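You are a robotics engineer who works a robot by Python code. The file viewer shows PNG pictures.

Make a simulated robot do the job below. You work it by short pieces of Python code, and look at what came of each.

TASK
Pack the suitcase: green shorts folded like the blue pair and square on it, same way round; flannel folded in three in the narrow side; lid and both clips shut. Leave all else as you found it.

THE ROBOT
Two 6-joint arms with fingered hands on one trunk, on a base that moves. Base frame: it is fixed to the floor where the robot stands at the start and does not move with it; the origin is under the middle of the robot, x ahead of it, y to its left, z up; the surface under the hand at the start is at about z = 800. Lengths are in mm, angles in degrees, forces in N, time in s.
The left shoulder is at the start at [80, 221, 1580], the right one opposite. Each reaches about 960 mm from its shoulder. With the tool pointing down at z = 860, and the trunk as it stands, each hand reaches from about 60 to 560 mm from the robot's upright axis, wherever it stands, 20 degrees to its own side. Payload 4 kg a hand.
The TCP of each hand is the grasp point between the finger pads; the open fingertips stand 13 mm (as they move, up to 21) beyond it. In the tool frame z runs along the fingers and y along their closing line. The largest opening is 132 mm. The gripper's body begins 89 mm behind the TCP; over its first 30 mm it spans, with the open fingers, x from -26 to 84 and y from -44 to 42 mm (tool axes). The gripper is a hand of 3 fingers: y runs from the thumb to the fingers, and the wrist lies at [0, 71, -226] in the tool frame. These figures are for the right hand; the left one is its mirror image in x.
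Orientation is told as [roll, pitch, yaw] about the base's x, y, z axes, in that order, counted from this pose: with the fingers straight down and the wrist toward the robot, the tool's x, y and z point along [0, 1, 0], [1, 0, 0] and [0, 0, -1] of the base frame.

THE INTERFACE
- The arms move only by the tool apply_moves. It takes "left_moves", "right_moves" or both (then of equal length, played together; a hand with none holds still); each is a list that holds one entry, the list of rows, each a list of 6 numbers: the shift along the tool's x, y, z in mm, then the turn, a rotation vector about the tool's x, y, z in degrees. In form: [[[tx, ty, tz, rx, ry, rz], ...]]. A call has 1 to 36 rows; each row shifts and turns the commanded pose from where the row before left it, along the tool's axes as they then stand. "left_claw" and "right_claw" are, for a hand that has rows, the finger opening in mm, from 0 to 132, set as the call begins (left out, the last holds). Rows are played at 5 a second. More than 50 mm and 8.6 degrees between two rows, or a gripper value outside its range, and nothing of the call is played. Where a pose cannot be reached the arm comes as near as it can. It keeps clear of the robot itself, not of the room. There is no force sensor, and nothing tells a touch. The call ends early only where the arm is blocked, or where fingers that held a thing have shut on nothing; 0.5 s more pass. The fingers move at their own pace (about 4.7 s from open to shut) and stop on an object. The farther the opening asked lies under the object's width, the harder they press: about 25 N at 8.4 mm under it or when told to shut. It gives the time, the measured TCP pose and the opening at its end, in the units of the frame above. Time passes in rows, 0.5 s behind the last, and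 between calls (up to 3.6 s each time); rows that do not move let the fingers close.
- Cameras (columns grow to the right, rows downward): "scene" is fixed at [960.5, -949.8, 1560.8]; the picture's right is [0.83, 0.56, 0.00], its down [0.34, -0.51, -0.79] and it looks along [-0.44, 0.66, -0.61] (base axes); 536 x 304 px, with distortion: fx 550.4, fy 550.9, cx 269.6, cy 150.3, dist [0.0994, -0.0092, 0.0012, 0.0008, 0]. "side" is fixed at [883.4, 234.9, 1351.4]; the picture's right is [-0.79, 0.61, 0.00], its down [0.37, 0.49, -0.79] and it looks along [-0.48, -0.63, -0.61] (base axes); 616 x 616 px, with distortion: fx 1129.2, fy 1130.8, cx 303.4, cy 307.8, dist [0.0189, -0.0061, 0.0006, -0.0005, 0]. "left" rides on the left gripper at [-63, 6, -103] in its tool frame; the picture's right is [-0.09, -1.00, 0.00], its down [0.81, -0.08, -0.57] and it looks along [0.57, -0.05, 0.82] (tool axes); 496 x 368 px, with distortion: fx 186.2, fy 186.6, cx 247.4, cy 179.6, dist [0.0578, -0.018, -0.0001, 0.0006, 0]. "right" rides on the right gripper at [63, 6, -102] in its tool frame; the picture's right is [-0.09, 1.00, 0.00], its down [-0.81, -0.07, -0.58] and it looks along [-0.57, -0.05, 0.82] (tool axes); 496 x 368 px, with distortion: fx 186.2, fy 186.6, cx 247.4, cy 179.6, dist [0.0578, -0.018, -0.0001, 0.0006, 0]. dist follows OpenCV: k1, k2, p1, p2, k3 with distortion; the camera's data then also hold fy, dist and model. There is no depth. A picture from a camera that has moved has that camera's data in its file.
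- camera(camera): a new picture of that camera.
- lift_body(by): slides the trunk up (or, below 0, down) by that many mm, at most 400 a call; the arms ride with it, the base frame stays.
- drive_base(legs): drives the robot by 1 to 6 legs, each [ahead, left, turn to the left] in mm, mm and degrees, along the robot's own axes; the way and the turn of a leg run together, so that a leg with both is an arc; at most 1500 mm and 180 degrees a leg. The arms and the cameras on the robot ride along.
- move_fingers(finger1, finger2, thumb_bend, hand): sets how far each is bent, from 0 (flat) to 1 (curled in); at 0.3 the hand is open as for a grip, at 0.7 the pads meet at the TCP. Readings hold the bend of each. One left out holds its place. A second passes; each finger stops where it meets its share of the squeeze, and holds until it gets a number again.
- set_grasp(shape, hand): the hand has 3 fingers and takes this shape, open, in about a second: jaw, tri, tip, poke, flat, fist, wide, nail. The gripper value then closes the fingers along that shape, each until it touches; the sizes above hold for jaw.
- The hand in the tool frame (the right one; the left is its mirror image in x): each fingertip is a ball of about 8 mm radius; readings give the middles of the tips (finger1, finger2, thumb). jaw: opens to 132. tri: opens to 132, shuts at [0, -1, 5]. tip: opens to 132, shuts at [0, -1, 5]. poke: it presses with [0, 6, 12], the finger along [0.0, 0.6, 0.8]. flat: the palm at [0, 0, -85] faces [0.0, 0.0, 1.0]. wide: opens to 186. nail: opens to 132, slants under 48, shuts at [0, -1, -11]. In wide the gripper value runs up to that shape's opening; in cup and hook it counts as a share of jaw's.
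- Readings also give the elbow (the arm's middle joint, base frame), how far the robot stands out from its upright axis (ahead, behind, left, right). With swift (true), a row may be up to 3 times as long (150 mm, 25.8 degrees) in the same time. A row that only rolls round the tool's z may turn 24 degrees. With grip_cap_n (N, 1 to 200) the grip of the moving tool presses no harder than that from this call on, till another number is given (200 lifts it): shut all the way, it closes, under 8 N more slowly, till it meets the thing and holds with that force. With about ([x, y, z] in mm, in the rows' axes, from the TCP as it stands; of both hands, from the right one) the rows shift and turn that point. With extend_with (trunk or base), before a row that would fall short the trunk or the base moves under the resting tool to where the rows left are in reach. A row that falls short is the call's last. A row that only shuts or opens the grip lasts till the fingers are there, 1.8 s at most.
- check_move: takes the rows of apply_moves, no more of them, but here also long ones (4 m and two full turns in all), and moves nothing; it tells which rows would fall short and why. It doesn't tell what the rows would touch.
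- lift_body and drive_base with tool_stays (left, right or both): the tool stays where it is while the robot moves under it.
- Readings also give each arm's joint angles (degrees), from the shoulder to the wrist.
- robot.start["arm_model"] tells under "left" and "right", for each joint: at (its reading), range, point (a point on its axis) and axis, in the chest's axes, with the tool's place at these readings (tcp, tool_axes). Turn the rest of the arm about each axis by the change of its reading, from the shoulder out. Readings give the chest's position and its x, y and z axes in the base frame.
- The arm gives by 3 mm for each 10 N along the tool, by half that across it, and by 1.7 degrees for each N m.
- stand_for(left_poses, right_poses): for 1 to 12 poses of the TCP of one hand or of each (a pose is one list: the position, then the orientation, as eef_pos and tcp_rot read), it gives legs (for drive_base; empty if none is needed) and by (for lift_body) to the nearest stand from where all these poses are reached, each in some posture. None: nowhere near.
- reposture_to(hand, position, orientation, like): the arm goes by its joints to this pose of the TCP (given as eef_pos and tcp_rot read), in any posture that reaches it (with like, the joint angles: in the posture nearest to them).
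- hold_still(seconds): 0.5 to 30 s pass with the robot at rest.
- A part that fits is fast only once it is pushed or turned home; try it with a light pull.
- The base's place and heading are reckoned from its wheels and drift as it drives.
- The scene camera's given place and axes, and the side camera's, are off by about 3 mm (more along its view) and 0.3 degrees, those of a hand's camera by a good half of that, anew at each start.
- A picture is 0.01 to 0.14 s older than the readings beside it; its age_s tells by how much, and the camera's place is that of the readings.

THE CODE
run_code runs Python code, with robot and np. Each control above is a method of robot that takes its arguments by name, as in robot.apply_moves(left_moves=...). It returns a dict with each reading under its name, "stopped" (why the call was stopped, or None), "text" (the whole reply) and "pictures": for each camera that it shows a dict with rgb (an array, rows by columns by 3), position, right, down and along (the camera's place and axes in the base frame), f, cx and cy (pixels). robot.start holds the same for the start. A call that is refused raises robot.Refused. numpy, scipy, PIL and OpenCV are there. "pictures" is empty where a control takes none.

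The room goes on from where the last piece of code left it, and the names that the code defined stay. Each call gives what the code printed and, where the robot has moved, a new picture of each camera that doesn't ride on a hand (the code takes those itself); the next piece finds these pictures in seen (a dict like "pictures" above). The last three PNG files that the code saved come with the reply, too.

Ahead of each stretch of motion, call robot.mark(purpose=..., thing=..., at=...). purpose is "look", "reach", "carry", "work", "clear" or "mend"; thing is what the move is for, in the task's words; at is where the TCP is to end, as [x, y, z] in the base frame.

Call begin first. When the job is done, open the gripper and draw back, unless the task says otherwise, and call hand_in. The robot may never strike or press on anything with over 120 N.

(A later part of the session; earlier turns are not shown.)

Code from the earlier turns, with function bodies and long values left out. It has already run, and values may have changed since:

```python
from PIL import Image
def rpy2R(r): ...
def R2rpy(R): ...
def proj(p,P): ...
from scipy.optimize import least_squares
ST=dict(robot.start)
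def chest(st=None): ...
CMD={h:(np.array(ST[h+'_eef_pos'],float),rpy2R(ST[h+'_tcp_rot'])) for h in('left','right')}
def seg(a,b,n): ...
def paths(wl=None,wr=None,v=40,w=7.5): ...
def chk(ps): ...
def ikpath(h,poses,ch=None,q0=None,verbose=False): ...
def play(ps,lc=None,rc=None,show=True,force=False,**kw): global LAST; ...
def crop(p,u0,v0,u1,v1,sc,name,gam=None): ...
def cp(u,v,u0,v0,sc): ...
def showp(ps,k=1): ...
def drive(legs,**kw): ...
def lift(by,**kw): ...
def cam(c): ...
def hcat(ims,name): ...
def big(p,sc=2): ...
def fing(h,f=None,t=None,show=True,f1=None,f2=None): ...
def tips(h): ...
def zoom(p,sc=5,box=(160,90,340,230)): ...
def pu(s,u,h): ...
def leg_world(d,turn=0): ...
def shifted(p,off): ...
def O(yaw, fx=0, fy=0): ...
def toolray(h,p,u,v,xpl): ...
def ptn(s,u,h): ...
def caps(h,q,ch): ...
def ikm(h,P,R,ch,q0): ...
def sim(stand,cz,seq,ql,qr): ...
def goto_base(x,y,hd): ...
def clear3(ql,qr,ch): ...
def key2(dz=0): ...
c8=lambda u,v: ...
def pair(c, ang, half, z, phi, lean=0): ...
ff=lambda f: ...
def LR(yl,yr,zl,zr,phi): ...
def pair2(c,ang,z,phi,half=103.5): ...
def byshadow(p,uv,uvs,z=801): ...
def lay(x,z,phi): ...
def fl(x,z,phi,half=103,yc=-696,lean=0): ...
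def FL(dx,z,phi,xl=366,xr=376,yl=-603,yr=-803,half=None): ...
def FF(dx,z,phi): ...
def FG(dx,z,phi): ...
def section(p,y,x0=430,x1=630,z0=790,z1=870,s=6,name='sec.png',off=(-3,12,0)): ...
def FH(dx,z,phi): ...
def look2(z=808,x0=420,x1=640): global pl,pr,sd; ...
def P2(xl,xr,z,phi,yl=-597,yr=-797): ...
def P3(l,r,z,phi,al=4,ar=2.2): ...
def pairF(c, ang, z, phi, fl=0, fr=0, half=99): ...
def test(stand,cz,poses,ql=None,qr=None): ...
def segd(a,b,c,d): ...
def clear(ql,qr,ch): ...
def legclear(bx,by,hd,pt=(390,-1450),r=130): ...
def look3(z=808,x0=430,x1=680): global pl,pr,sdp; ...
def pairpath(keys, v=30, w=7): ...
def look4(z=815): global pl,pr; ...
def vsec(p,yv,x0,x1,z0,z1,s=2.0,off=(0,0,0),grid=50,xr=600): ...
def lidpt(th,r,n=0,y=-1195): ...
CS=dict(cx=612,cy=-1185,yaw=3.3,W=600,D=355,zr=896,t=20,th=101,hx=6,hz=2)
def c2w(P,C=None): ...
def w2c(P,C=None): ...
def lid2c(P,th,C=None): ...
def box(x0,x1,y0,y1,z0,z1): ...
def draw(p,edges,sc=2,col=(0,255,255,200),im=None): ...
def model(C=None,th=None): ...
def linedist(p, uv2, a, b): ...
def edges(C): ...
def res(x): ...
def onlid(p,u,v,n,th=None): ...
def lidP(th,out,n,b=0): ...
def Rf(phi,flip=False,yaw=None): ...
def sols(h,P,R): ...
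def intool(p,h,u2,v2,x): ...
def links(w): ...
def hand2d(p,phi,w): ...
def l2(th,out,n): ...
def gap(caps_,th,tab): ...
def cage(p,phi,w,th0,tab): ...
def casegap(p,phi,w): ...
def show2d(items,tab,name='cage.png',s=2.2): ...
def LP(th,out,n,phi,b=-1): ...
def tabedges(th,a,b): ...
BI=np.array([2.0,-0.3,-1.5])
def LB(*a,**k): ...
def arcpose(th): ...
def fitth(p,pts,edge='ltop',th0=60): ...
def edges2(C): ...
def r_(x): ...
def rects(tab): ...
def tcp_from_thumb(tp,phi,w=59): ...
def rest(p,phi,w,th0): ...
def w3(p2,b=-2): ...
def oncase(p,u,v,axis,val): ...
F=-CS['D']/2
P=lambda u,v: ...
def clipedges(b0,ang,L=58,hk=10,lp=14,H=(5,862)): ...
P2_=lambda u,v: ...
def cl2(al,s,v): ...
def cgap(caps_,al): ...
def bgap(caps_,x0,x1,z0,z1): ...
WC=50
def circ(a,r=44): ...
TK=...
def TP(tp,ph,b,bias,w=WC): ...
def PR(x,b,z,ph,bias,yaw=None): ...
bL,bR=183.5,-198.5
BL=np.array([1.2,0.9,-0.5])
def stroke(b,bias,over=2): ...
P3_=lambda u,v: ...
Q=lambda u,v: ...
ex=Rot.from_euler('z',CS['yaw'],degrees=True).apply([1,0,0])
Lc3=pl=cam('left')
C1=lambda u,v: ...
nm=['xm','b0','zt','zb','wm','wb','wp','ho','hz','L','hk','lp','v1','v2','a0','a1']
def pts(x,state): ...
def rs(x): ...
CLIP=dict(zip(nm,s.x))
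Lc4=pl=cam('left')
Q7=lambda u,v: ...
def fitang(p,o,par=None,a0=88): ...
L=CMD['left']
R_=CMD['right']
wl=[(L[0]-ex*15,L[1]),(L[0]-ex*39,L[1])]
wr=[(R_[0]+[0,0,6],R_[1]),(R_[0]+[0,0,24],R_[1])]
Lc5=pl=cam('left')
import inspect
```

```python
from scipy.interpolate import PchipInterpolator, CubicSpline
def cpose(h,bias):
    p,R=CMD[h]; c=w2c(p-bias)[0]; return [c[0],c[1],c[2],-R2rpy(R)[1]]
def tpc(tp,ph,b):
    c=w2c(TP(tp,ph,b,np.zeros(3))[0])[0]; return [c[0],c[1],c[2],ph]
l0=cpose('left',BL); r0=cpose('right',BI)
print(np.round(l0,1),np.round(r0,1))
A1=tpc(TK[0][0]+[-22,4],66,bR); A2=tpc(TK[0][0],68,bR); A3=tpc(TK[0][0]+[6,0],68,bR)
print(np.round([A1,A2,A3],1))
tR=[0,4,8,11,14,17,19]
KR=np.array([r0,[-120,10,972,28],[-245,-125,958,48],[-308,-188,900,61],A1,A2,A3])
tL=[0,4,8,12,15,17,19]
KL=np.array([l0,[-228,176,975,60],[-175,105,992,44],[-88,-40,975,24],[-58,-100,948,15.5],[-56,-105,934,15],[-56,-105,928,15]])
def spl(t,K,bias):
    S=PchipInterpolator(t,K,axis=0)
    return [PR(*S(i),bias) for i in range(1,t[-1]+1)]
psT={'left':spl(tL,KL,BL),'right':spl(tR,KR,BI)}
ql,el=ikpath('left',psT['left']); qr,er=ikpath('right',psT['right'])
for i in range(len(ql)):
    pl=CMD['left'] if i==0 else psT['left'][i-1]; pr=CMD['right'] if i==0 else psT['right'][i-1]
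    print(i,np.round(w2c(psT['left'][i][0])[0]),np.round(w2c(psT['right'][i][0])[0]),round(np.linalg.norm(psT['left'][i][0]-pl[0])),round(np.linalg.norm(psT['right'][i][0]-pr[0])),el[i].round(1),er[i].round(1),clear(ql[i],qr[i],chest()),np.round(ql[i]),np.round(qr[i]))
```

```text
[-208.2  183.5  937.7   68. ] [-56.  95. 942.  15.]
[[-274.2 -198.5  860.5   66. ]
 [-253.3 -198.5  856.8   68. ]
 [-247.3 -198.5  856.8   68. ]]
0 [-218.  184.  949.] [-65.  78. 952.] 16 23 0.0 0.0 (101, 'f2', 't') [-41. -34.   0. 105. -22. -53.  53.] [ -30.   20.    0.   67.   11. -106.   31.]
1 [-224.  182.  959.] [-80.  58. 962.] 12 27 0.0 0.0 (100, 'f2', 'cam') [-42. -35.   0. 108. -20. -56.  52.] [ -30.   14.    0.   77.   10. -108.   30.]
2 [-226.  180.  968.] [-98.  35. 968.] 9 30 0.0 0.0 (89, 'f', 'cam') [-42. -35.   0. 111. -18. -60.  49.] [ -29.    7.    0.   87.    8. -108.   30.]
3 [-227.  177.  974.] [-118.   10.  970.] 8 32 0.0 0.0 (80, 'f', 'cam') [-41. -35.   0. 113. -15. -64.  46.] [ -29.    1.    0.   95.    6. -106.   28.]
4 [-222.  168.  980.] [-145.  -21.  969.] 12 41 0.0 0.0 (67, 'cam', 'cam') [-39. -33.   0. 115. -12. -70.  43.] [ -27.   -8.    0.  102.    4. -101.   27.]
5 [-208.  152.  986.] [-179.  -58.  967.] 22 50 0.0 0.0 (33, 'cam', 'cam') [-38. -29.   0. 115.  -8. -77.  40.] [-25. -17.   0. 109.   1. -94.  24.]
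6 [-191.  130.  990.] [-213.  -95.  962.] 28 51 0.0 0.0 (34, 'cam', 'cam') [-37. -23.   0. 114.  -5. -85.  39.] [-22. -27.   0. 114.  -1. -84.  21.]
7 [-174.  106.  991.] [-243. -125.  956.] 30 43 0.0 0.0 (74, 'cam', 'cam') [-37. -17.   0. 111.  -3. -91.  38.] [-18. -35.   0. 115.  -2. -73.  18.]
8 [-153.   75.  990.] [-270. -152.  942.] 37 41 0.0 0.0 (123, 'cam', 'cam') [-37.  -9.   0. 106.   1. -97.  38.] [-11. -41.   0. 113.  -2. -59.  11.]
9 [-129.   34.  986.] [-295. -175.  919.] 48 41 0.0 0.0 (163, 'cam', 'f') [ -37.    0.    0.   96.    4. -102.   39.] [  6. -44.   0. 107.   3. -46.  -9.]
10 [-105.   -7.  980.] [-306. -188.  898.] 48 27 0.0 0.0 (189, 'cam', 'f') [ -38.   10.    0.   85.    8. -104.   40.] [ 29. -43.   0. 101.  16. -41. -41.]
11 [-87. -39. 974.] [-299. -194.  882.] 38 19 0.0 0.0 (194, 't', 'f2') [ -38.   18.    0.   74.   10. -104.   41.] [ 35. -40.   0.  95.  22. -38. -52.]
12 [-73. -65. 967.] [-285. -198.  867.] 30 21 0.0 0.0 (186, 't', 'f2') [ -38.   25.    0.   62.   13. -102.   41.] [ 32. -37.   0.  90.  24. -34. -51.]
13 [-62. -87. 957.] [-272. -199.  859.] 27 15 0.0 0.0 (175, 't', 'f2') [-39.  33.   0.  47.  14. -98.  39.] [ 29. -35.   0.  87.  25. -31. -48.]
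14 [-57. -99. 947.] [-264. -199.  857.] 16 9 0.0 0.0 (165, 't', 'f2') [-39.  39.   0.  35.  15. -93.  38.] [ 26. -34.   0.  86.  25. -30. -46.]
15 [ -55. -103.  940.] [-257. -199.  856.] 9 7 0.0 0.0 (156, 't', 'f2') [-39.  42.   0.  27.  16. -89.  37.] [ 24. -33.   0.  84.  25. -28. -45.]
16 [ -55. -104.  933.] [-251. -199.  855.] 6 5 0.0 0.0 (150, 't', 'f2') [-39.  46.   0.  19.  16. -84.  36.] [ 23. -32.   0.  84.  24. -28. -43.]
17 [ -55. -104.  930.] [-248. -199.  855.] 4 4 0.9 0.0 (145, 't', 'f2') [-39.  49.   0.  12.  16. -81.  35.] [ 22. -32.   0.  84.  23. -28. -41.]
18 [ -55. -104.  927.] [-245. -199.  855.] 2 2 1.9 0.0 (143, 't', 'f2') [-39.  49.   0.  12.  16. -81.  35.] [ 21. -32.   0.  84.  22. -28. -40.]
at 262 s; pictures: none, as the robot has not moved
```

```python
tR=[0,4,9,13,16,19,21]
KR=np.array([r0,[-122,8,970,28],[-240,-135,955,49],[-298,-192,900,62],A1,A2,A3])
tL=[0,5,10,14,17,19,21]
PX,PB=-88,-85
KL=np.array([l0,[-228,178,975,60],[-185,110,990,43],[-112,-25,972,24],[PX-2,PB+5,948,15.5],[PX,PB,936,15],[PX,PB,929,15]])
psT={'left':spl(tL,KL,BL),'right':spl(tR,KR,BI)}
ql,el=ikpath('left',psT['left']); qr,er=ikpath('right',psT['right'])
for i in range(len(ql)):
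    pl=CMD['left'] if i==0 else psT['left'][i-1]; pr=CMD['right'] if i==0 else psT['right'][i-1]
    print(i,np.round(w2c(psT['left'][i][0])[0]),np.round(w2c(psT['right'][i][0])[0]),round(np.linalg.norm(psT['left'][i][0]-pl[0])),round(np.linalg.norm(psT['right'][i][0]-pr[0])),el[i].round(1),er[i].round(1),clear(ql[i],qr[i],chest()),np.round(ql[i]),np.round(qr[i]))
# stroke reach
S=stroke(bR,BI)
qs,es=ikpath('right',S+[(S[-1][0]+15*ex,S[-1][1])],q0=qr[-1])
for q,e in zip(qs,es): print(np.round(q),e.round(1),clear(ql[-1],q,chest()))
chk(psT)
pr0=cam('right'); pl0=cam('left')
Image.fromarray(np.hstack([pl0['rgb'],pr0['rgb']])).resize((1984,736)).save('both.png')
```

```text
0 [-216.  184.  947.] [-68.  75. 951.] 13 26 0.0 0.0 (100, 'f2', 't') [-41. -34.   0. 104. -23. -52.  53.] [ -30.   19.    0.   68.   11. -106.   31.]
1 [-221.  183.  955.] [-84.  54. 960.] 10 28 0.0 0.0 (98, 'f2', 'cam') [-42. -35.   0. 107. -21. -55.  52.] [ -30.   13.    0.   79.   10. -108.   30.]
2 [-225.  182.  963.] [-101.   31.  966.] 8 29 0.0 0.0 (91, 'f', 'cam') [-42. -35.   0. 109. -19. -58.  51.] [ -29.    6.    0.   87.    8. -107.   30.]
3 [-226.  181.  969.] [-120.    8.  968.] 7 30 0.0 0.0 (85, 'f', 'cam') [-41. -35.   0. 111. -17. -61.  48.] [ -28.    0.    0.   95.    6. -105.   28.]
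4 [-227.  179.  974.] [-142.  -20.  968.] 5 35 0.0 0.0 (85, 'cam', 'cam') [-40. -35.   0. 113. -15. -64.  46.] [ -27.   -7.    0.  101.    4. -102.   27.]
5 [-224.  174.  979.] [-167.  -51.  966.] 7 40 0.0 0.0 (67, 'cam', 'cam') [-39. -34.   0. 115. -12. -68.  43.] [-25. -15.   0. 107.   2. -96.  24.]
6 [-217.  163.  983.] [-193.  -83.  962.] 13 41 0.0 0.0 (62, 'cam', 'cam') [-38. -31.   0. 115.  -9. -73.  41.] [-22. -22.   0. 111.  -0. -88.  21.]
7 [-207.  148.  986.] [-217. -112.  958.] 18 38 0.0 0.0 (68, 'cam', 'cam') [-37. -27.   0. 115.  -7. -80.  39.] [-19. -29.   0. 114.  -1. -79.  18.]
8 [-196.  130.  989.] [-238. -135.  953.] 21 31 0.0 0.0 (86, 'cam', 'cam') [-37. -23.   0. 114.  -4. -86.  38.] [-14. -35.   0. 114.  -2. -71.  14.]
9 [-184.  111.  989.] [-257. -154.  945.] 23 28 0.0 0.0 (114, 'cam', 'cam') [-37. -18.   0. 112.  -2. -92.  38.] [ -8. -39.   0. 113.  -2. -61.   8.]
10 [-168.   83.  988.] [-276. -171.  930.] 32 29 0.0 0.0 (146, 'cam', 'cam') [-37. -11.   0. 107.   1. -98.  38.] [  1. -42.   0. 109.   1. -51.  -3.]
11 [-146.   45.  983.] [-290. -185.  914.] 44 26 0.0 0.0 (169, 'cam', 'f') [ -38.   -3.    0.   99.    4. -102.   39.] [ 16. -43.   0. 105.   8. -43. -22.]
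12 [-126.    6.  978.] [-296. -192.  898.] 44 18 0.0 0.0 (176, 'cam', 'f') [ -38.    6.    0.   89.    8. -105.   41.] [ 29. -42.   0. 100.  17. -40. -42.]
13 [-111.  -24.  971.] [-291. -196.  883.] 35 17 0.0 0.0 (182, 'cam', 'f') [ -39.   13.    0.   80.   10. -105.   41.] [ 33. -40.   0.  95.  22. -37. -49.]
14 [-101.  -48.  964.] [-282. -198.  867.] 27 19 0.0 0.0 (176, 't', 'f') [ -39.   19.    0.   70.   13. -104.   42.] [ 31. -37.   0.  90.  24. -34. -50.]
15 [-93. -68. 955.] [-272. -199.  859.] 24 13 0.0 0.0 (165, 't', 'f') [ -39.   25.    0.   60.   15. -102.   41.] [ 29. -35.   0.  87.  25. -31. -48.]
16 [-89. -79. 947.] [-264. -199.  857.] 14 8 0.0 0.0 (155, 't', 'f2') [ -39.   28.    0.   53.   16. -100.   41.] [ 26. -34.   0.  86.  25. -30. -47.]
17 [-87. -83. 941.] [-257. -199.  856.] 8 8 0.0 0.0 (147, 't', 'f2') [-39.  30.   0.  49.  16. -98.  40.] [ 24. -33.   0.  84.  25. -28. -45.]
18 [-87. -84. 935.] [-251. -199.  855.] 6 6 0.0 0.0 (141, 't', 'f2') [-39.  31.   0.  47.  16. -97.  40.] [ 23. -32.   0.  84.  24. -28. -43.]
19 [-87. -84. 931.] [-248. -199.  855.] 4 4 0.0 0.0 (137, 't', 'f2') [-39.  31.   0.  45.  16. -96.  39.] [ 22. -32.   0.  84.  23. -28. -41.]
20 [-87. -84. 928.] [-245. -199.  855.] 3 2 0.0 0.0 (135, 't', 'f2') [-39.  31.   0.  44.  16. -95.  39.] [ 21. -32.   0.  84.  22. -28. -40.]
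[ 17. -30.   0.  83.  18. -28. -32.] 0.0 (123, 't', 'f')
[ 15. -29.   0.  83.  16. -29. -28.] 0.0 (116, 't', 'f')
[ 15. -30.   0.  88.  15. -31. -27.] 0.0 (110, 't', 'f2')
[ 15. -32.   0.  92.  14. -34. -26.] 0.0 (105, 't', 'f2')
[ 15. -33.   0.  96.  13. -36. -25.] 0.0 (99, 't', 'f2')
[ 14. -33.   0.  98.  11. -38. -22.] 0.0 (90, 'cam', 'f2')
[ 13. -33.   0. 100.  10. -40. -20.] 0.0 (79, 'cam', 'f2')
[ 12. -32.   0. 100.  10. -41. -19.] 0.0 (71, 'cam', 'f2')
[ 11. -31.   0. 100.   9. -42. -18.] 0.0 (64, 'cam', 'f2')
[ 11. -31.   0. 100.   9. -42. -17.] 0.0 (62, 'cam', 'f2')
[ 10. -29.   0.  99.   8. -43. -16.] 0.0 (52, 'cam', 'f2')
right hand would fall short: row 12, 13, 14, 15 (row 12: the arm would meet the robot's body; short by 3.0 mm and 0.0 degrees; no clear posture reaches the last pose from here; it does with the base 100.0 mm ahead and 0.0 to the left; it does with the tool turned by [-1.0, 15.0, 0.0] degrees about the base axes; with extend_with the robot looks for a place from which the rows are in reach)
left fingertips at the last pose, as now bent (base frame): [[564.0, -1280.0, 933.0], [562.0, -1256.0, 933.0], [498.0, -1272.0, 917.0]]
right fingertips at the last pose, as now bent (base frame): [[384.0, -1381.0, 858.0], [386.0, -1405.0, 858.0], [379.0, -1394.0, 853.0]]
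at 262 s; pictures: scene, side, both.png
```

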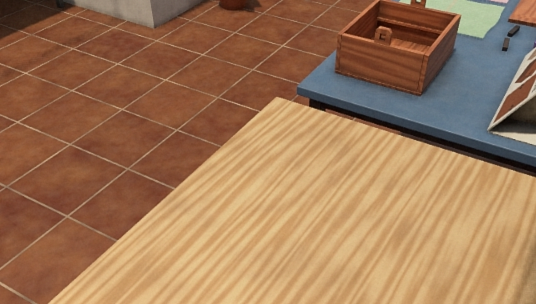

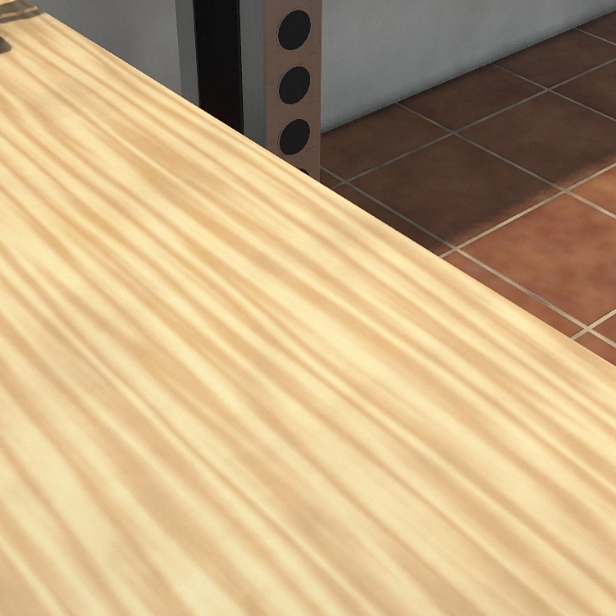

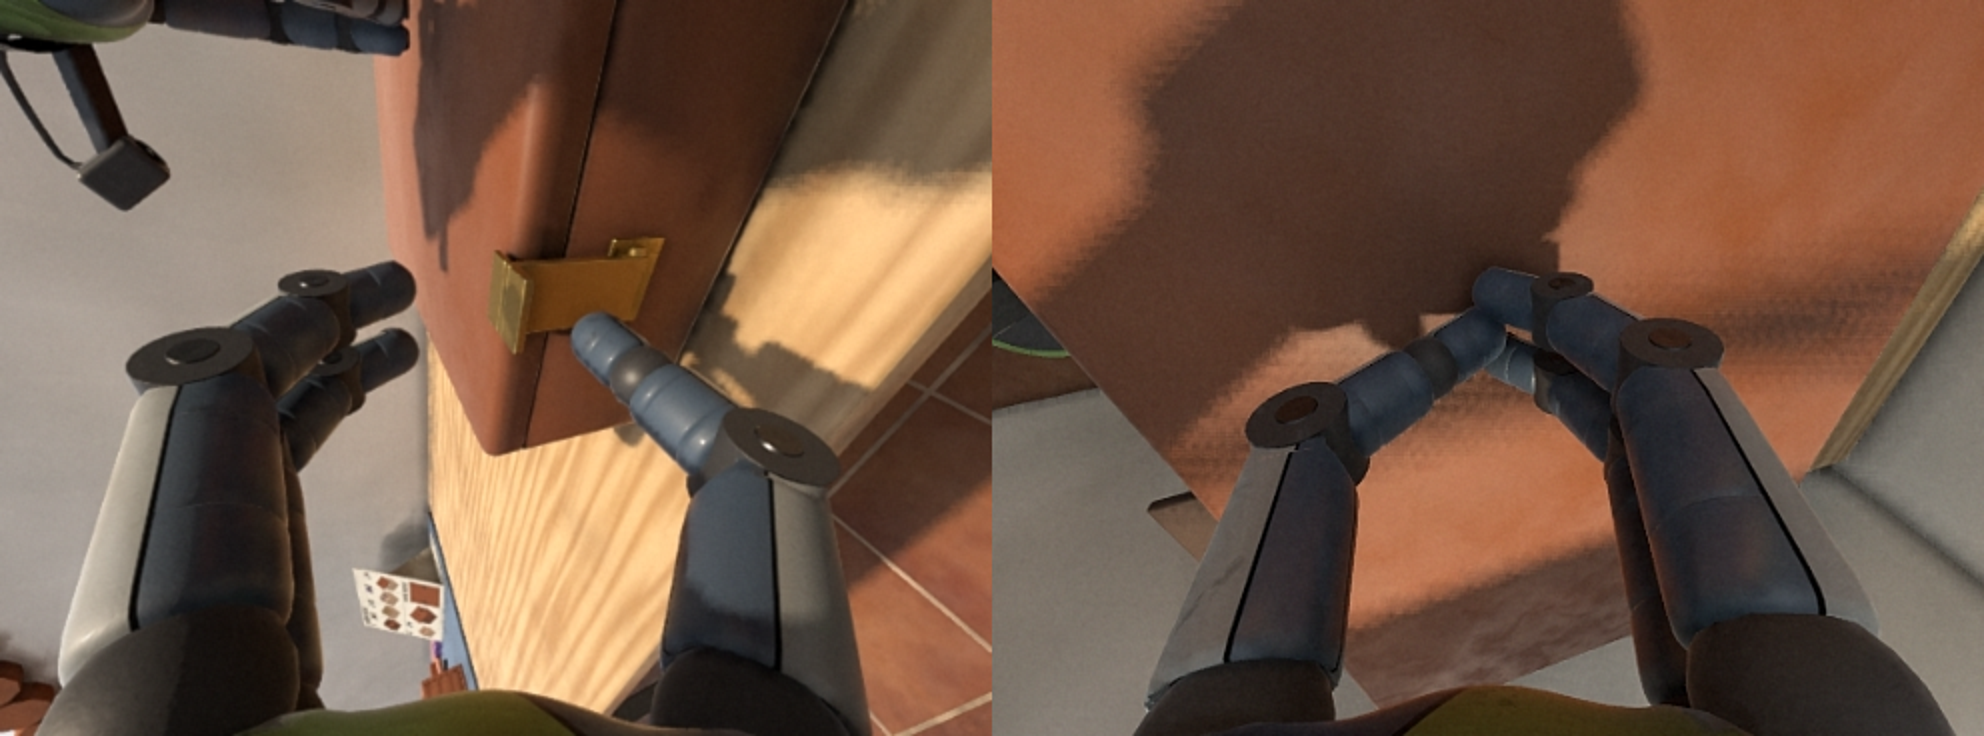

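```python
YW=-9
def TPy(tp,ph,b,bias,dy=YW):
    p,R=TP(tp,ph,b,np.zeros(3)); th=np.array([0,-33.4,3.8]); R2=Rf(ph,yaw=CS['yaw']+dy)
    return (p+R@th-R2@th+bias,R2)
def tpy(tp,ph,b,dy=YW):
    c=w2c(TPy(tp,ph,b,np.zeros(3),dy)[0])[0]; return [c[0],c[1],c[2],ph,dy]
A1=tpy(TK[0][0]+[-16,4],66,bR); A2=tpy(TK[0][0],68,bR); A3=tpy(TK[0][0]+[6,0],68,bR)
tR=[0,4,9,13,16,19,21]
KR=np.array([r0+[0],[-122,8,970,28,-2],[-238,-132,955,49,-6],[-284,-188,900,62,YW],A1,A2,A3])
def sply(t,K,bias):
    S=PchipInterpolator(t,K,axis=0)
    return [PR(*S(i)[:4],bias,yaw=CS['yaw']+S(i)[4]) for i in range(1,t[-1]+1)]
psT={'left':spl(tL,KL,BL),'right':sply(tR,KR,BI)}
ql,el=ikpath('left',psT['left']); qr,er=ikpath('right',psT['right'])
for i in range(len(ql)):
    p,R=psT['right'][i]
    print(i,np.round(w2c(p)[0]),'thumb',np.round(w2c(p+R@[0,-33.4,3.8])[0]),el[i].round(1),er[i].round(1),clear(ql[i],qr[i],chest()),np.round(qr[i]))
def strokey(b,bias,over=2):
    T=TK[1:]+[(TK[-1][0]+[over,0],68)]
    return [TPy(tp,ph,b,bias) for tp,ph in T]
S=strokey(bR,BI); S2=S+[(S[-1][0]+15*ex,S[-1][1])]
qs,es=ikpath('right',S2,q0=qr[-1])
for q,e in zip(qs,es): print(np.round(q),e.round(1),clear(ql[-1],q,chest()))
chk({'left':psT['left']+[psT['left'][-1]]*len(S2),'right':psT['right']+S2})
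```

```text
0 [-68.  75. 951.] thumb [-99.  75. 937.] 0.0 0.0 (99, 'f2', 't') [ -30.   19.    0.   68.   11. -106.   31.]
1 [-84.  54. 960.] thumb [-114.   54.  945.] 0.0 0.0 (98, 'f2', 'cam') [ -30.   13.    0.   79.   10. -108.   31.]
2 [-101.   31.  966.] thumb [-130.   32.  949.] 0.0 0.0 (91, 'f', 'cam') [ -29.    6.    0.   87.    8. -107.   31.]
3 [-120.    8.  968.] thumb [-148.    9.  949.] 0.0 0.0 (85, 'f', 'cam') [ -29.    0.    0.   95.    6. -105.   31.]
4 [-142.  -20.  968.] thumb [-168.  -18.  947.] 0.0 0.0 (86, 'cam', 'cam') [ -28.   -7.    0.  101.    4. -101.   30.]
5 [-167.  -50.  966.] thumb [-192.  -49.  943.] 0.0 0.0 (66, 'cam', 'cam') [-26. -14.   0. 107.   2. -96.  29.]
6 [-193.  -82.  962.] thumb [-216.  -80.  938.] 0.0 0.0 (56, 'cam', 'cam') [-24. -22.   0. 111.  -0. -88.  28.]
7 [-217. -110.  958.] thumb [-238. -108.  932.] 0.0 0.0 (58, 'cam', 'cam') [-22. -29.   0. 113.  -2. -80.  27.]
8 [-236. -132.  953.] thumb [-255. -130.  926.] 0.0 0.0 (71, 'cam', 'cam') [-20. -34.   0. 114.  -4. -72.  26.]
9 [-252. -150.  945.] thumb [-269. -148.  916.] 0.0 0.0 (95, 'cam', 'cam') [-18. -38.   0. 112.  -5. -63.  25.]
10 [-267. -167.  930.] thumb [-282. -164.  900.] 0.0 0.0 (125, 'cam', 'cam') [-15. -40.   0. 109.  -7. -54.  25.]
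11 [-278. -180.  914.] thumb [-291. -178.  883.] 0.0 0.0 (155, 'cam', 'cam') [-11. -41.   0. 104.  -9. -45.  24.]
12 [-282. -188.  898.] thumb [-294. -186.  867.] 0.0 0.0 (163, 'cam', 'f') [ -7. -41.   0. 100.  -9. -38.  21.]
13 [-279. -194.  883.] thumb [-290. -192.  851.] 0.0 0.0 (171, 'cam', 'f') [ -2. -39.   0.  95.  -7. -33.  15.]
14 [-273. -199.  867.] thumb [-283. -197.  835.] 0.0 0.0 (168, 't', 'f') [  2. -37.   0.  90.  -5. -29.  10.]
15 [-266. -201.  859.] thumb [-276. -199.  827.] 0.0 0.0 (159, 't', 'f') [  3. -35.   0.  87.  -5. -26.   9.]
16 [-261. -200.  857.] thumb [-271. -199.  825.] 0.0 0.0 (152, 't', 'f') [  2. -34.   0.  86.  -6. -25.  10.]
17 [-256. -200.  856.] thumb [-265. -199.  823.] 0.0 0.0 (146, 't', 'f') [  2. -33.   0.  85.  -7. -24.  12.]
18 [-251. -200.  855.] thumb [-260. -199.  823.] 0.0 0.0 (141, 't', 'f') [  2. -33.   0.  84.  -7. -24.  12.]
19 [-248. -200.  855.] thumb [-257. -199.  823.] 0.0 0.0 (138, 't', 'f') [  1. -32.   0.  84.  -7. -24.  12.]
20 [-245. -200.  855.] thumb [-254. -199.  823.] 0.0 0.0 (135, 't', 'f') [  1. -32.   0.  84.  -7. -24.  13.]
[  1. -30.   0.  83.  -7. -26.  13.] 0.0 (121, 't', 'f')
[  1. -29.   0.  83.  -7. -27.  13.] 0.0 (114, 't', 'f')
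[  1. -31.   0.  88.  -7. -30.  12.] 0.0 (110, 't', 'f')
[  1. -33.   0.  92.  -6. -32.  12.] 0.0 (106, 't', 'f2')
[  1. -34.   0.  96.  -6. -35.  11.] 0.0 (101, 't', 'f2')
[  1. -34.   0.  98.  -5. -37.  11.] 0.0 (90, 'cam', 'f2')
[  1. -33.   0. 100.  -5. -39.  11.] 0.0 (79, 'cam', 'f2')
[  0. -33.   0. 100.  -5. -40.  11.] 0.0 (72, 'cam', 'f2')
[  0. -32.   0. 100.  -5. -41.  11.] 0.0 (64, 'cam', 'f2')
[  0. -31.   0. 100.  -5. -41.  11.] 0.0 (63, 'cam', 'f2')
[  0. -29.   0.  99.  -5. -42.  11.] 0.0 (52, 'cam', 'f')
every row is in reach
left fingertips at the last pose, as now bent (base frame): [[564.0, -1280.0, 933.0], [562.0, -1256.0, 933.0], [498.0, -1272.0, 917.0]]
right fingertips at the last pose, as now bent (base frame): [[466.0, -1379.0, 938.0], [463.0, -1403.0, 938.0], [458.0, -1391.0, 933.0]]
at 262 s; pictures: scene, side
```

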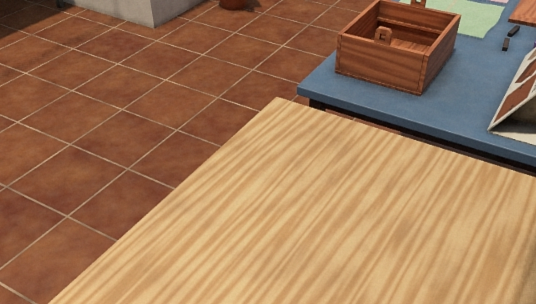

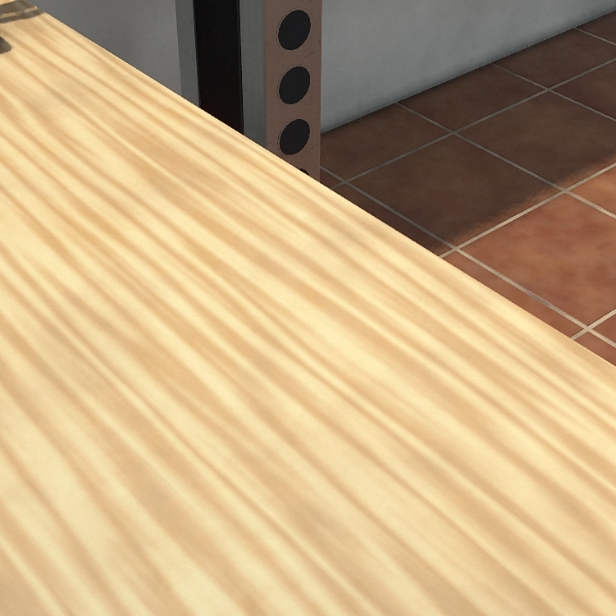

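```python
robot.mark(purpose='reach',thing='right clip (left hand steadies the lid)',at=[round(float(x),1) for x in psT['right'][-1][0]])
play(psT,lc=0,rc=WC)
Rc0=cam('right'); Lp0=cam('left')
print(np.round(w2c(ST['right_eef_pos'])[0],1),np.round(w2c(ST['left_eef_pos'])[0],1),ST['right_fingertips'],ST['left_fingertips'])
print(np.array(ST['right_eef_pos'])-CMD['right'][0],np.array(ST['left_eef_pos'])-CMD['left'][0])
im=draw(Rc0,clipedges(bR,-11),3)
```

```text
TEXT ["left joints allow a turn about the tool's z of: [220.0, -120.0]", "right joints allow a turn about the tool's z of: [0.0, -170.0]"]
t 267.7 stopped None base [30.8, -1162.9, 2.4] chest [35.0, -1164.0, 1584.1]
  left [530.7, -1271.1, 930.1] [0.0, -15.3, 3.3] w 0.0 q [-39.7, 29.9, 0.0, 47.6, 15.9, -96.4, 39.8] dcmd [-0.5 -1.7  1.6]
  right [378.9, -1395.2, 855.6] [0.5, -68.0, -6.0] w 51.3 q [0.0, -32.7, 0.0, 84.3, -8.9, -24.0, 15.3] dcmd [-0.8 -0.4  0.3]
[-246.3 -200.7  855.6] [-87.4 -85.8 930.1] [[11.9, 33.4, 4.5], [-12.4, 31.8, 5.0], [-0.7, -34.6, 3.0]] [[-11.0, 2.6, 4.5], [12.3, 2.2, 3.6], [0.2, 1.5, -0.4]]
[-0.82945743 -0.423521    0.27868988] [-0.54579063 -1.70218146  1.6       ]
at 268 s; pictures: scene, side
```

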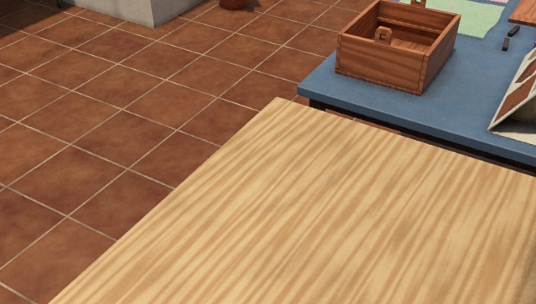

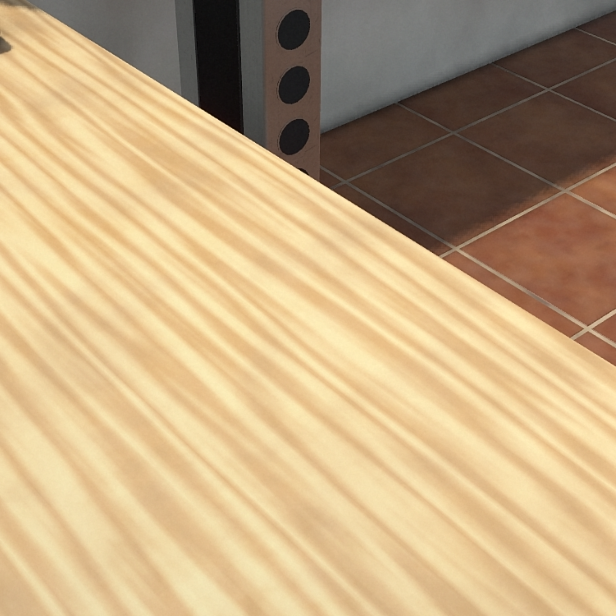

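```python
im=draw(Rc0,clipedges(bR,-11,hk=13),3); im.save('a.png')
big(Rc0,3).save('b.png')
big(Lp0,2).save('c.png')
print(CLIP)
```

```text
{'xm': np.float64(-182.04628626379), 'b0': np.float64(182.63289363568106), 'zt': np.float64(876.3085238286435), 'zb': np.float64(849.8706040293246), 'wm': np.float64(20.095906042776047), 'wb': np.float64(17.85771171278026), 'wp': np.float64(14.726805169609817), 'ho': np.float64(3.785713517944888), 'hz': np.float64(867.0275804476394), 'L': np.float64(58.52729827848951), 'hk': np.float64(12.047015068270184), 'lp': np.float64(-16.811496464558257), 'v1': np.float64(0.5352481102321266), 'v2': np.float64(-3.4902134542774688), 'a0': np.float64(-11.102281745824383), 'a1': np.float64(87.73235634201687)}
at 268 s; pictures: a.png, b.png, c.png
```

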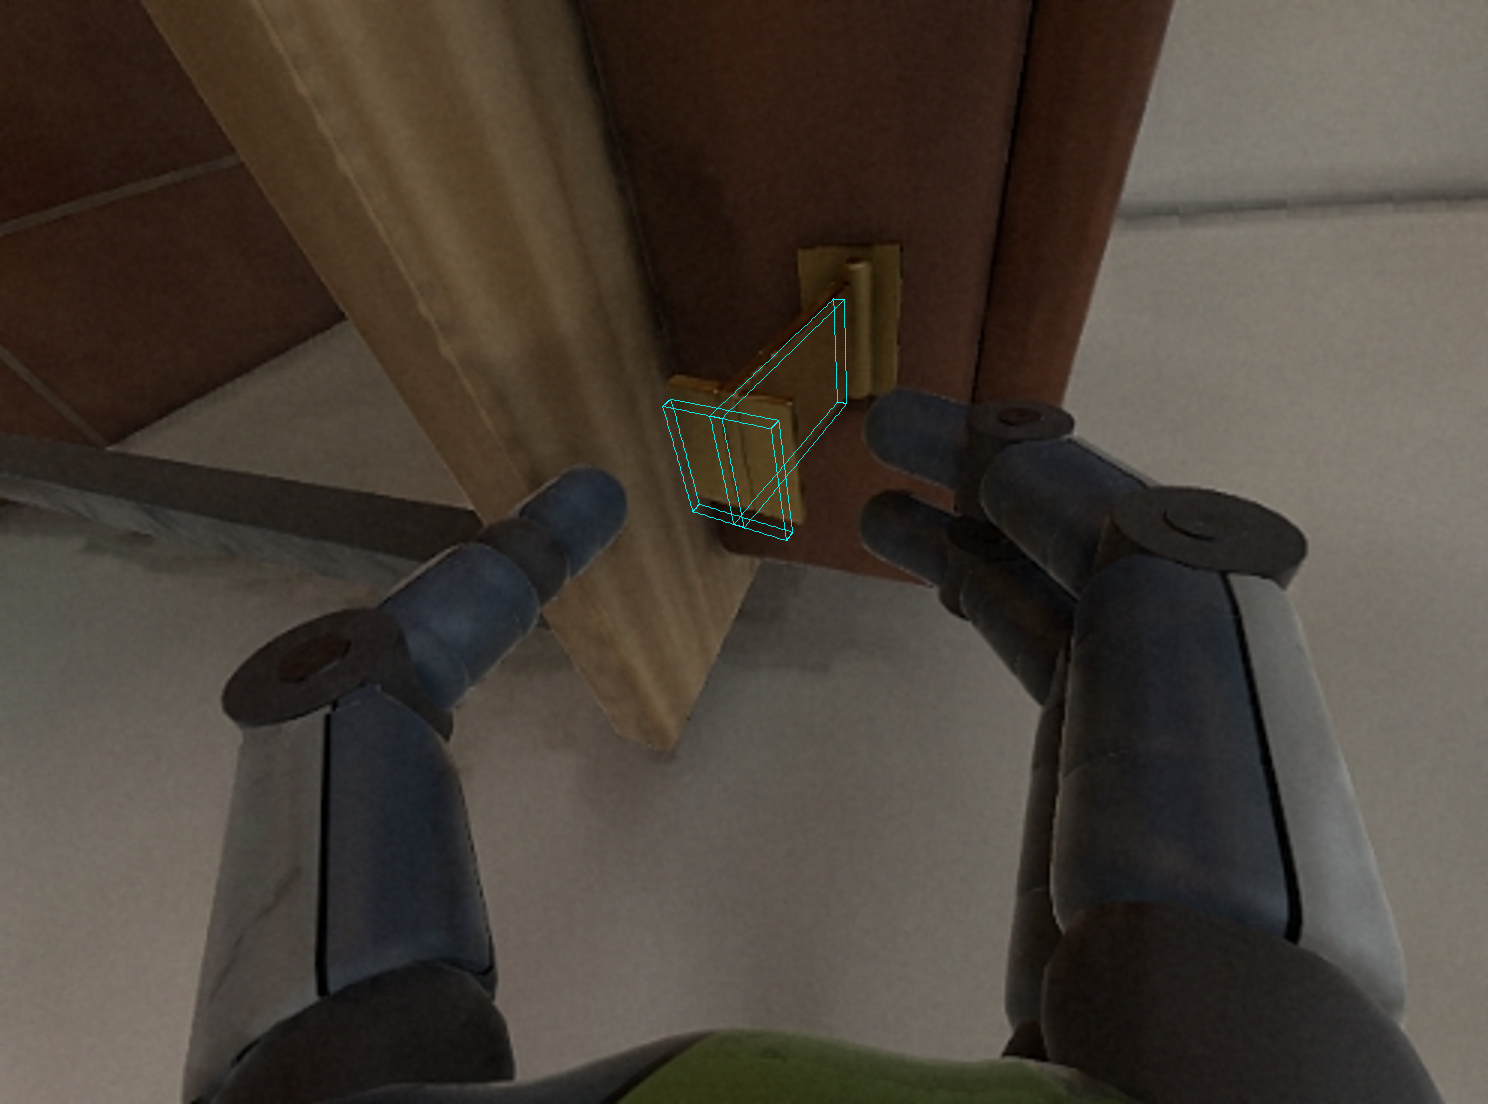

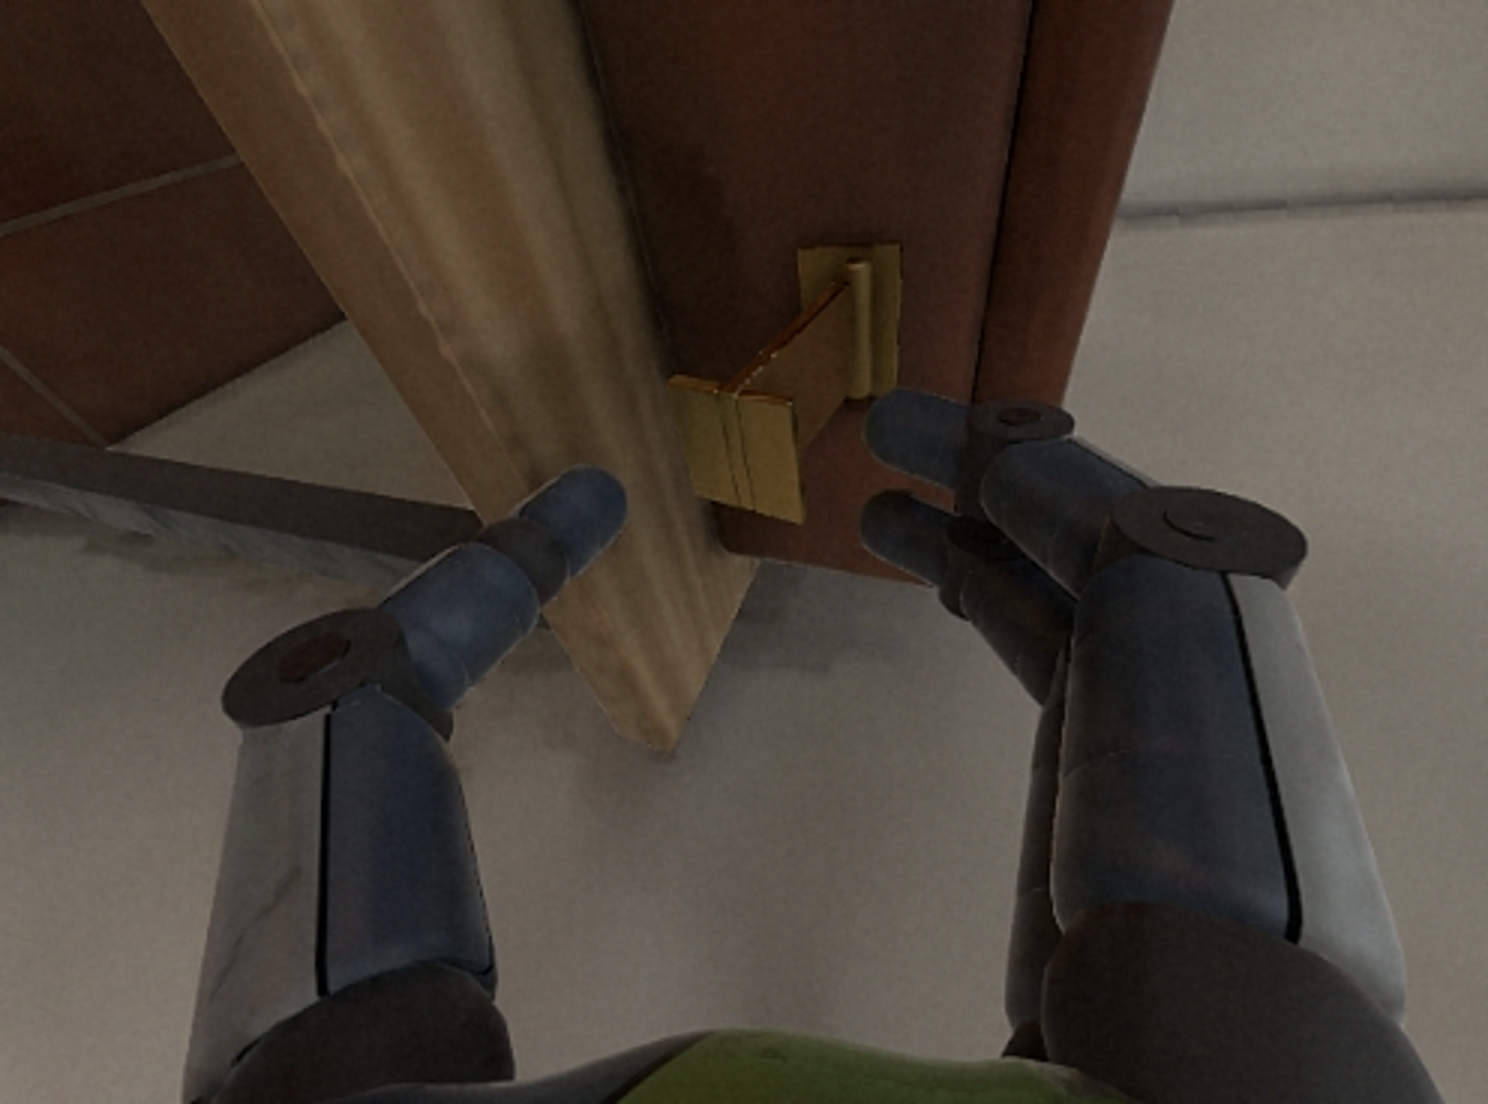

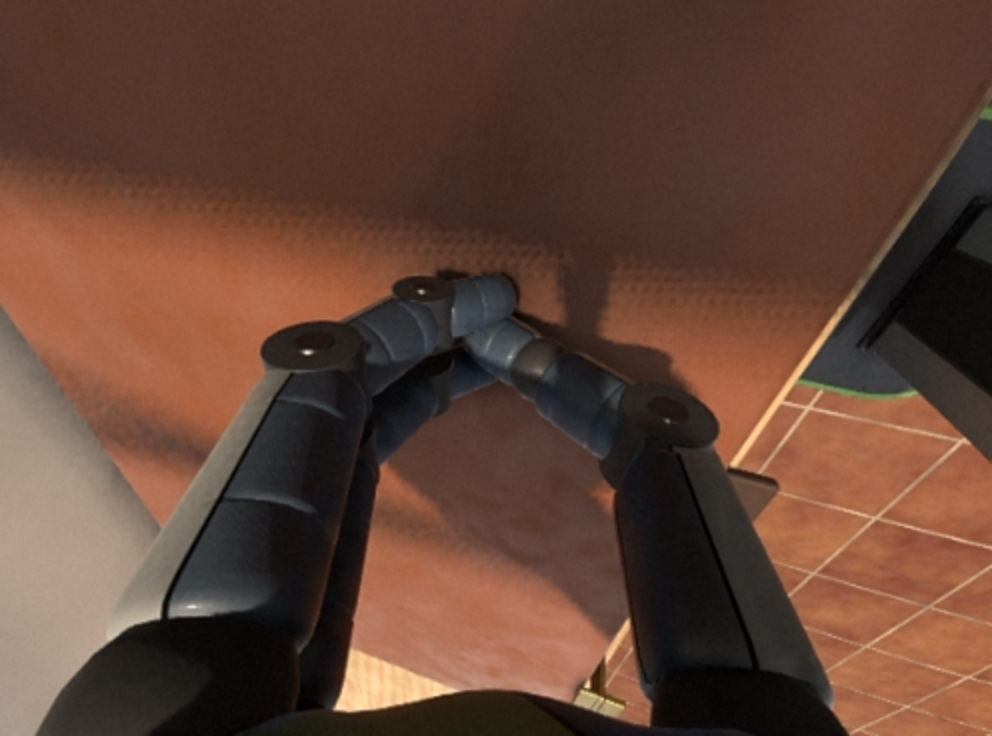

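```python
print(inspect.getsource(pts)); print(nm); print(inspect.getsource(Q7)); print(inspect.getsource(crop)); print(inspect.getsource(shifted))
crop(Rc0,205,70,325,185,9,'a.png',0.6)
```

```text
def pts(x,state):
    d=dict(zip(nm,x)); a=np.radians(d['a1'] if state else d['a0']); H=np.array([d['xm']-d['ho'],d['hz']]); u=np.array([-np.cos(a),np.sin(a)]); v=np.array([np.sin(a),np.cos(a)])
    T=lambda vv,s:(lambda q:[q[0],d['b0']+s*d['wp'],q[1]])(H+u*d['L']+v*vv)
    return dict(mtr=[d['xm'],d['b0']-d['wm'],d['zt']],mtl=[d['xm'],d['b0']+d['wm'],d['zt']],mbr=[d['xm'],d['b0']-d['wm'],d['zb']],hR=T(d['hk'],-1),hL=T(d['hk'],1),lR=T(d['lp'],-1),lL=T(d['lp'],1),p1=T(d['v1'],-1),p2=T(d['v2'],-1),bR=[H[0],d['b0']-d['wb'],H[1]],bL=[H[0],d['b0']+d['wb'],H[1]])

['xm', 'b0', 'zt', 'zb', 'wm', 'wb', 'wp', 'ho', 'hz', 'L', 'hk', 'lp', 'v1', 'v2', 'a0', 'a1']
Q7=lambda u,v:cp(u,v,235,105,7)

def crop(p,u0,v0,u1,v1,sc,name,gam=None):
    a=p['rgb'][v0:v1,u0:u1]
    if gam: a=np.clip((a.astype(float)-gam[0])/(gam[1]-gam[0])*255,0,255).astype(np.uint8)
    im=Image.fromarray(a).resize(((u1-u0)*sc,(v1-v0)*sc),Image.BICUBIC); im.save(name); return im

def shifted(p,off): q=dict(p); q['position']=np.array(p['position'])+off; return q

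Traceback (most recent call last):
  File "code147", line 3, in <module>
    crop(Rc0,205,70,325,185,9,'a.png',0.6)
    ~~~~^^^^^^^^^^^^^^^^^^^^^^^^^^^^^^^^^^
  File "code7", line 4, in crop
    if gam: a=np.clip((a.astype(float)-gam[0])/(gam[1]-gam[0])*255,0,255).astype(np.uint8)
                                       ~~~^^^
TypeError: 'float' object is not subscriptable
at 268 s; pictures: none, as the robot has not moved
```

```python
crop(Rc0,205,70,325,185,9,'a.png',(0,130))
```

```text
at 268 s; pictures: a.png
```

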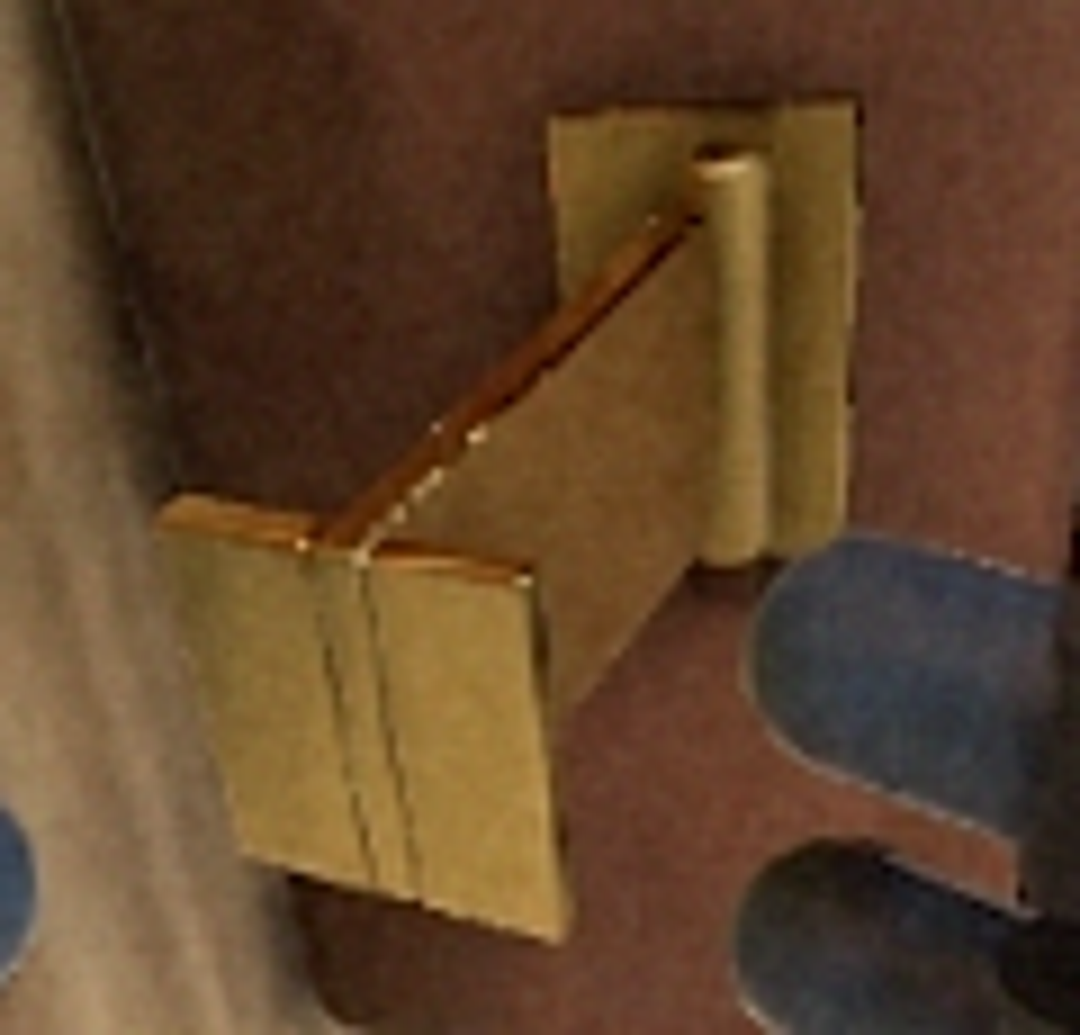

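```python
Q9=lambda u,v:cp(u,v,205,70,9)
def ptsR(off,ang):
    x=[CLIP[n] for n in nm]; x[1]=0; x[15]=ang; M=pts(x,1)
    return {k:np.array([v[0],-v[1],v[2]])+off for k,v in M.items()}   # mirrored: 'R' names are the side near the camera
def fitR(p,o,off0=(0,-198.5,0),a0=-11,sig=6):
    off0=np.array(off0,float)
    def r(y):
        M=ptsR(y[1:4],y[0])
        return np.r_[np.concatenate([(proj(p,c2w(M[n]))[0]-uv)/0.35 for n,uv in o.items()]),(y[1:4]-off0)/sig]
    s=least_squares(r,np.r_[a0,off0]); return s.x.round(1),np.sqrt((s.fun**2).mean()).round(2),np.sqrt(np.diag(np.linalg.inv(s.jac.T@s.jac))).round(2)
o0=dict(mtr=Q9(857,103),mbr=Q9(549,119),hR=Q9(529,581),hL=Q9(562,942),lR=Q9(156,522),lL=Q9(240,852),p1=Q9(362,556),p2=Q9(303,546),bR=Q9(728,163),bL=Q9(730,556))
print(fitR(Rc0,o0))
p=np.array(ST['right_eef_pos']);R=rpy2R(ST['right_tcp_rot']); print(w2c(p+R@np.array(ST['right_fingertips'][2])))
```

```text
(array([-1.080e+01,  3.500e+00, -1.926e+02, -1.000e-01]), np.float64(1.2), array([0.18, 0.33, 0.2 , 0.16]))
[[-256.44979911 -199.69964345  822.39337333]]
at 268 s; pictures: none, as the robot has not moved
```

```python
bR=-192.6; BI2=np.array([1.5,0.4,0.8])+3.5*ex
S=strokey(bR,BI2); S2=S+[(S[-1][0]+13*ex,S[-1][1])]
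pr=paths(None,S2,v=[11,12,10,10,9,9,7,4.5,3,2,3])['right']
n=len(pr); print(n)
pl=seg(CMD['left'],PR(PX,PB,916.5,15,BL),5); pl=pl+[pl[-1]]*(n-len(pl))
robot.mark(purpose='work',thing='right clip',at=[round(float(x),1) for x in pr[-1][0]])
play({'left':pl,'right':pr})
Rc1=cam('right'); Lp1=cam('left')
for h in('left','right'): print(h,np.round(w2c(ST[h+'_eef_pos'])[0],1),np.round(w2c(ST[h+'_eef_pos'])[0]-w2c(CMD[h][0])[0],1),ST[h+'_fingertips'])
big(Rc1,3).save('b.png')
crop(Rc1,160,100,290,215,8,'a.png',(0,150))
```

```text
25
TEXT ["left joints allow a turn about the tool's z of: [220.0, -120.0]", "right joints allow a turn about the tool's z of: [50.0, -180.0]"]
t 273.3 stopped None base [30.6, -1162.9, 2.3] chest [27.0, -1162.9, 1584.2]
  left [530.4, -1271.6, 929.2] [-0.1, -16.2, 3.5] w 0.9 q [-39.6, 30.7, 0.0, 45.6, 15.6, -94.8, 39.5] dcmd [-0.8 -2.2 13.2]
  right [443.5, -1384.0, 939.6] [-0.8, -65.9, -4.8] w 51.7 q [-3.1, -31.0, 0.0, 101.9, -7.0, -45.8, 14.6] dcmd [-16.8  -0.7   1.1]
left [-87.7 -86.3 929.2] [-1.  -2.1 13.2] [[-12.0, 4.8, 3.3], [12.2, 5.9, 3.5], [-0.8, -1.7, -0.6]]
right [-181.2 -193.4  939.6] [-16.8   0.3   1.1] [[11.9, 33.4, 4.5], [-12.4, 31.8, 5.0], [0.5, -35.2, 4.2]]
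at 273 s; pictures: scene, side, b.png, a.png
```

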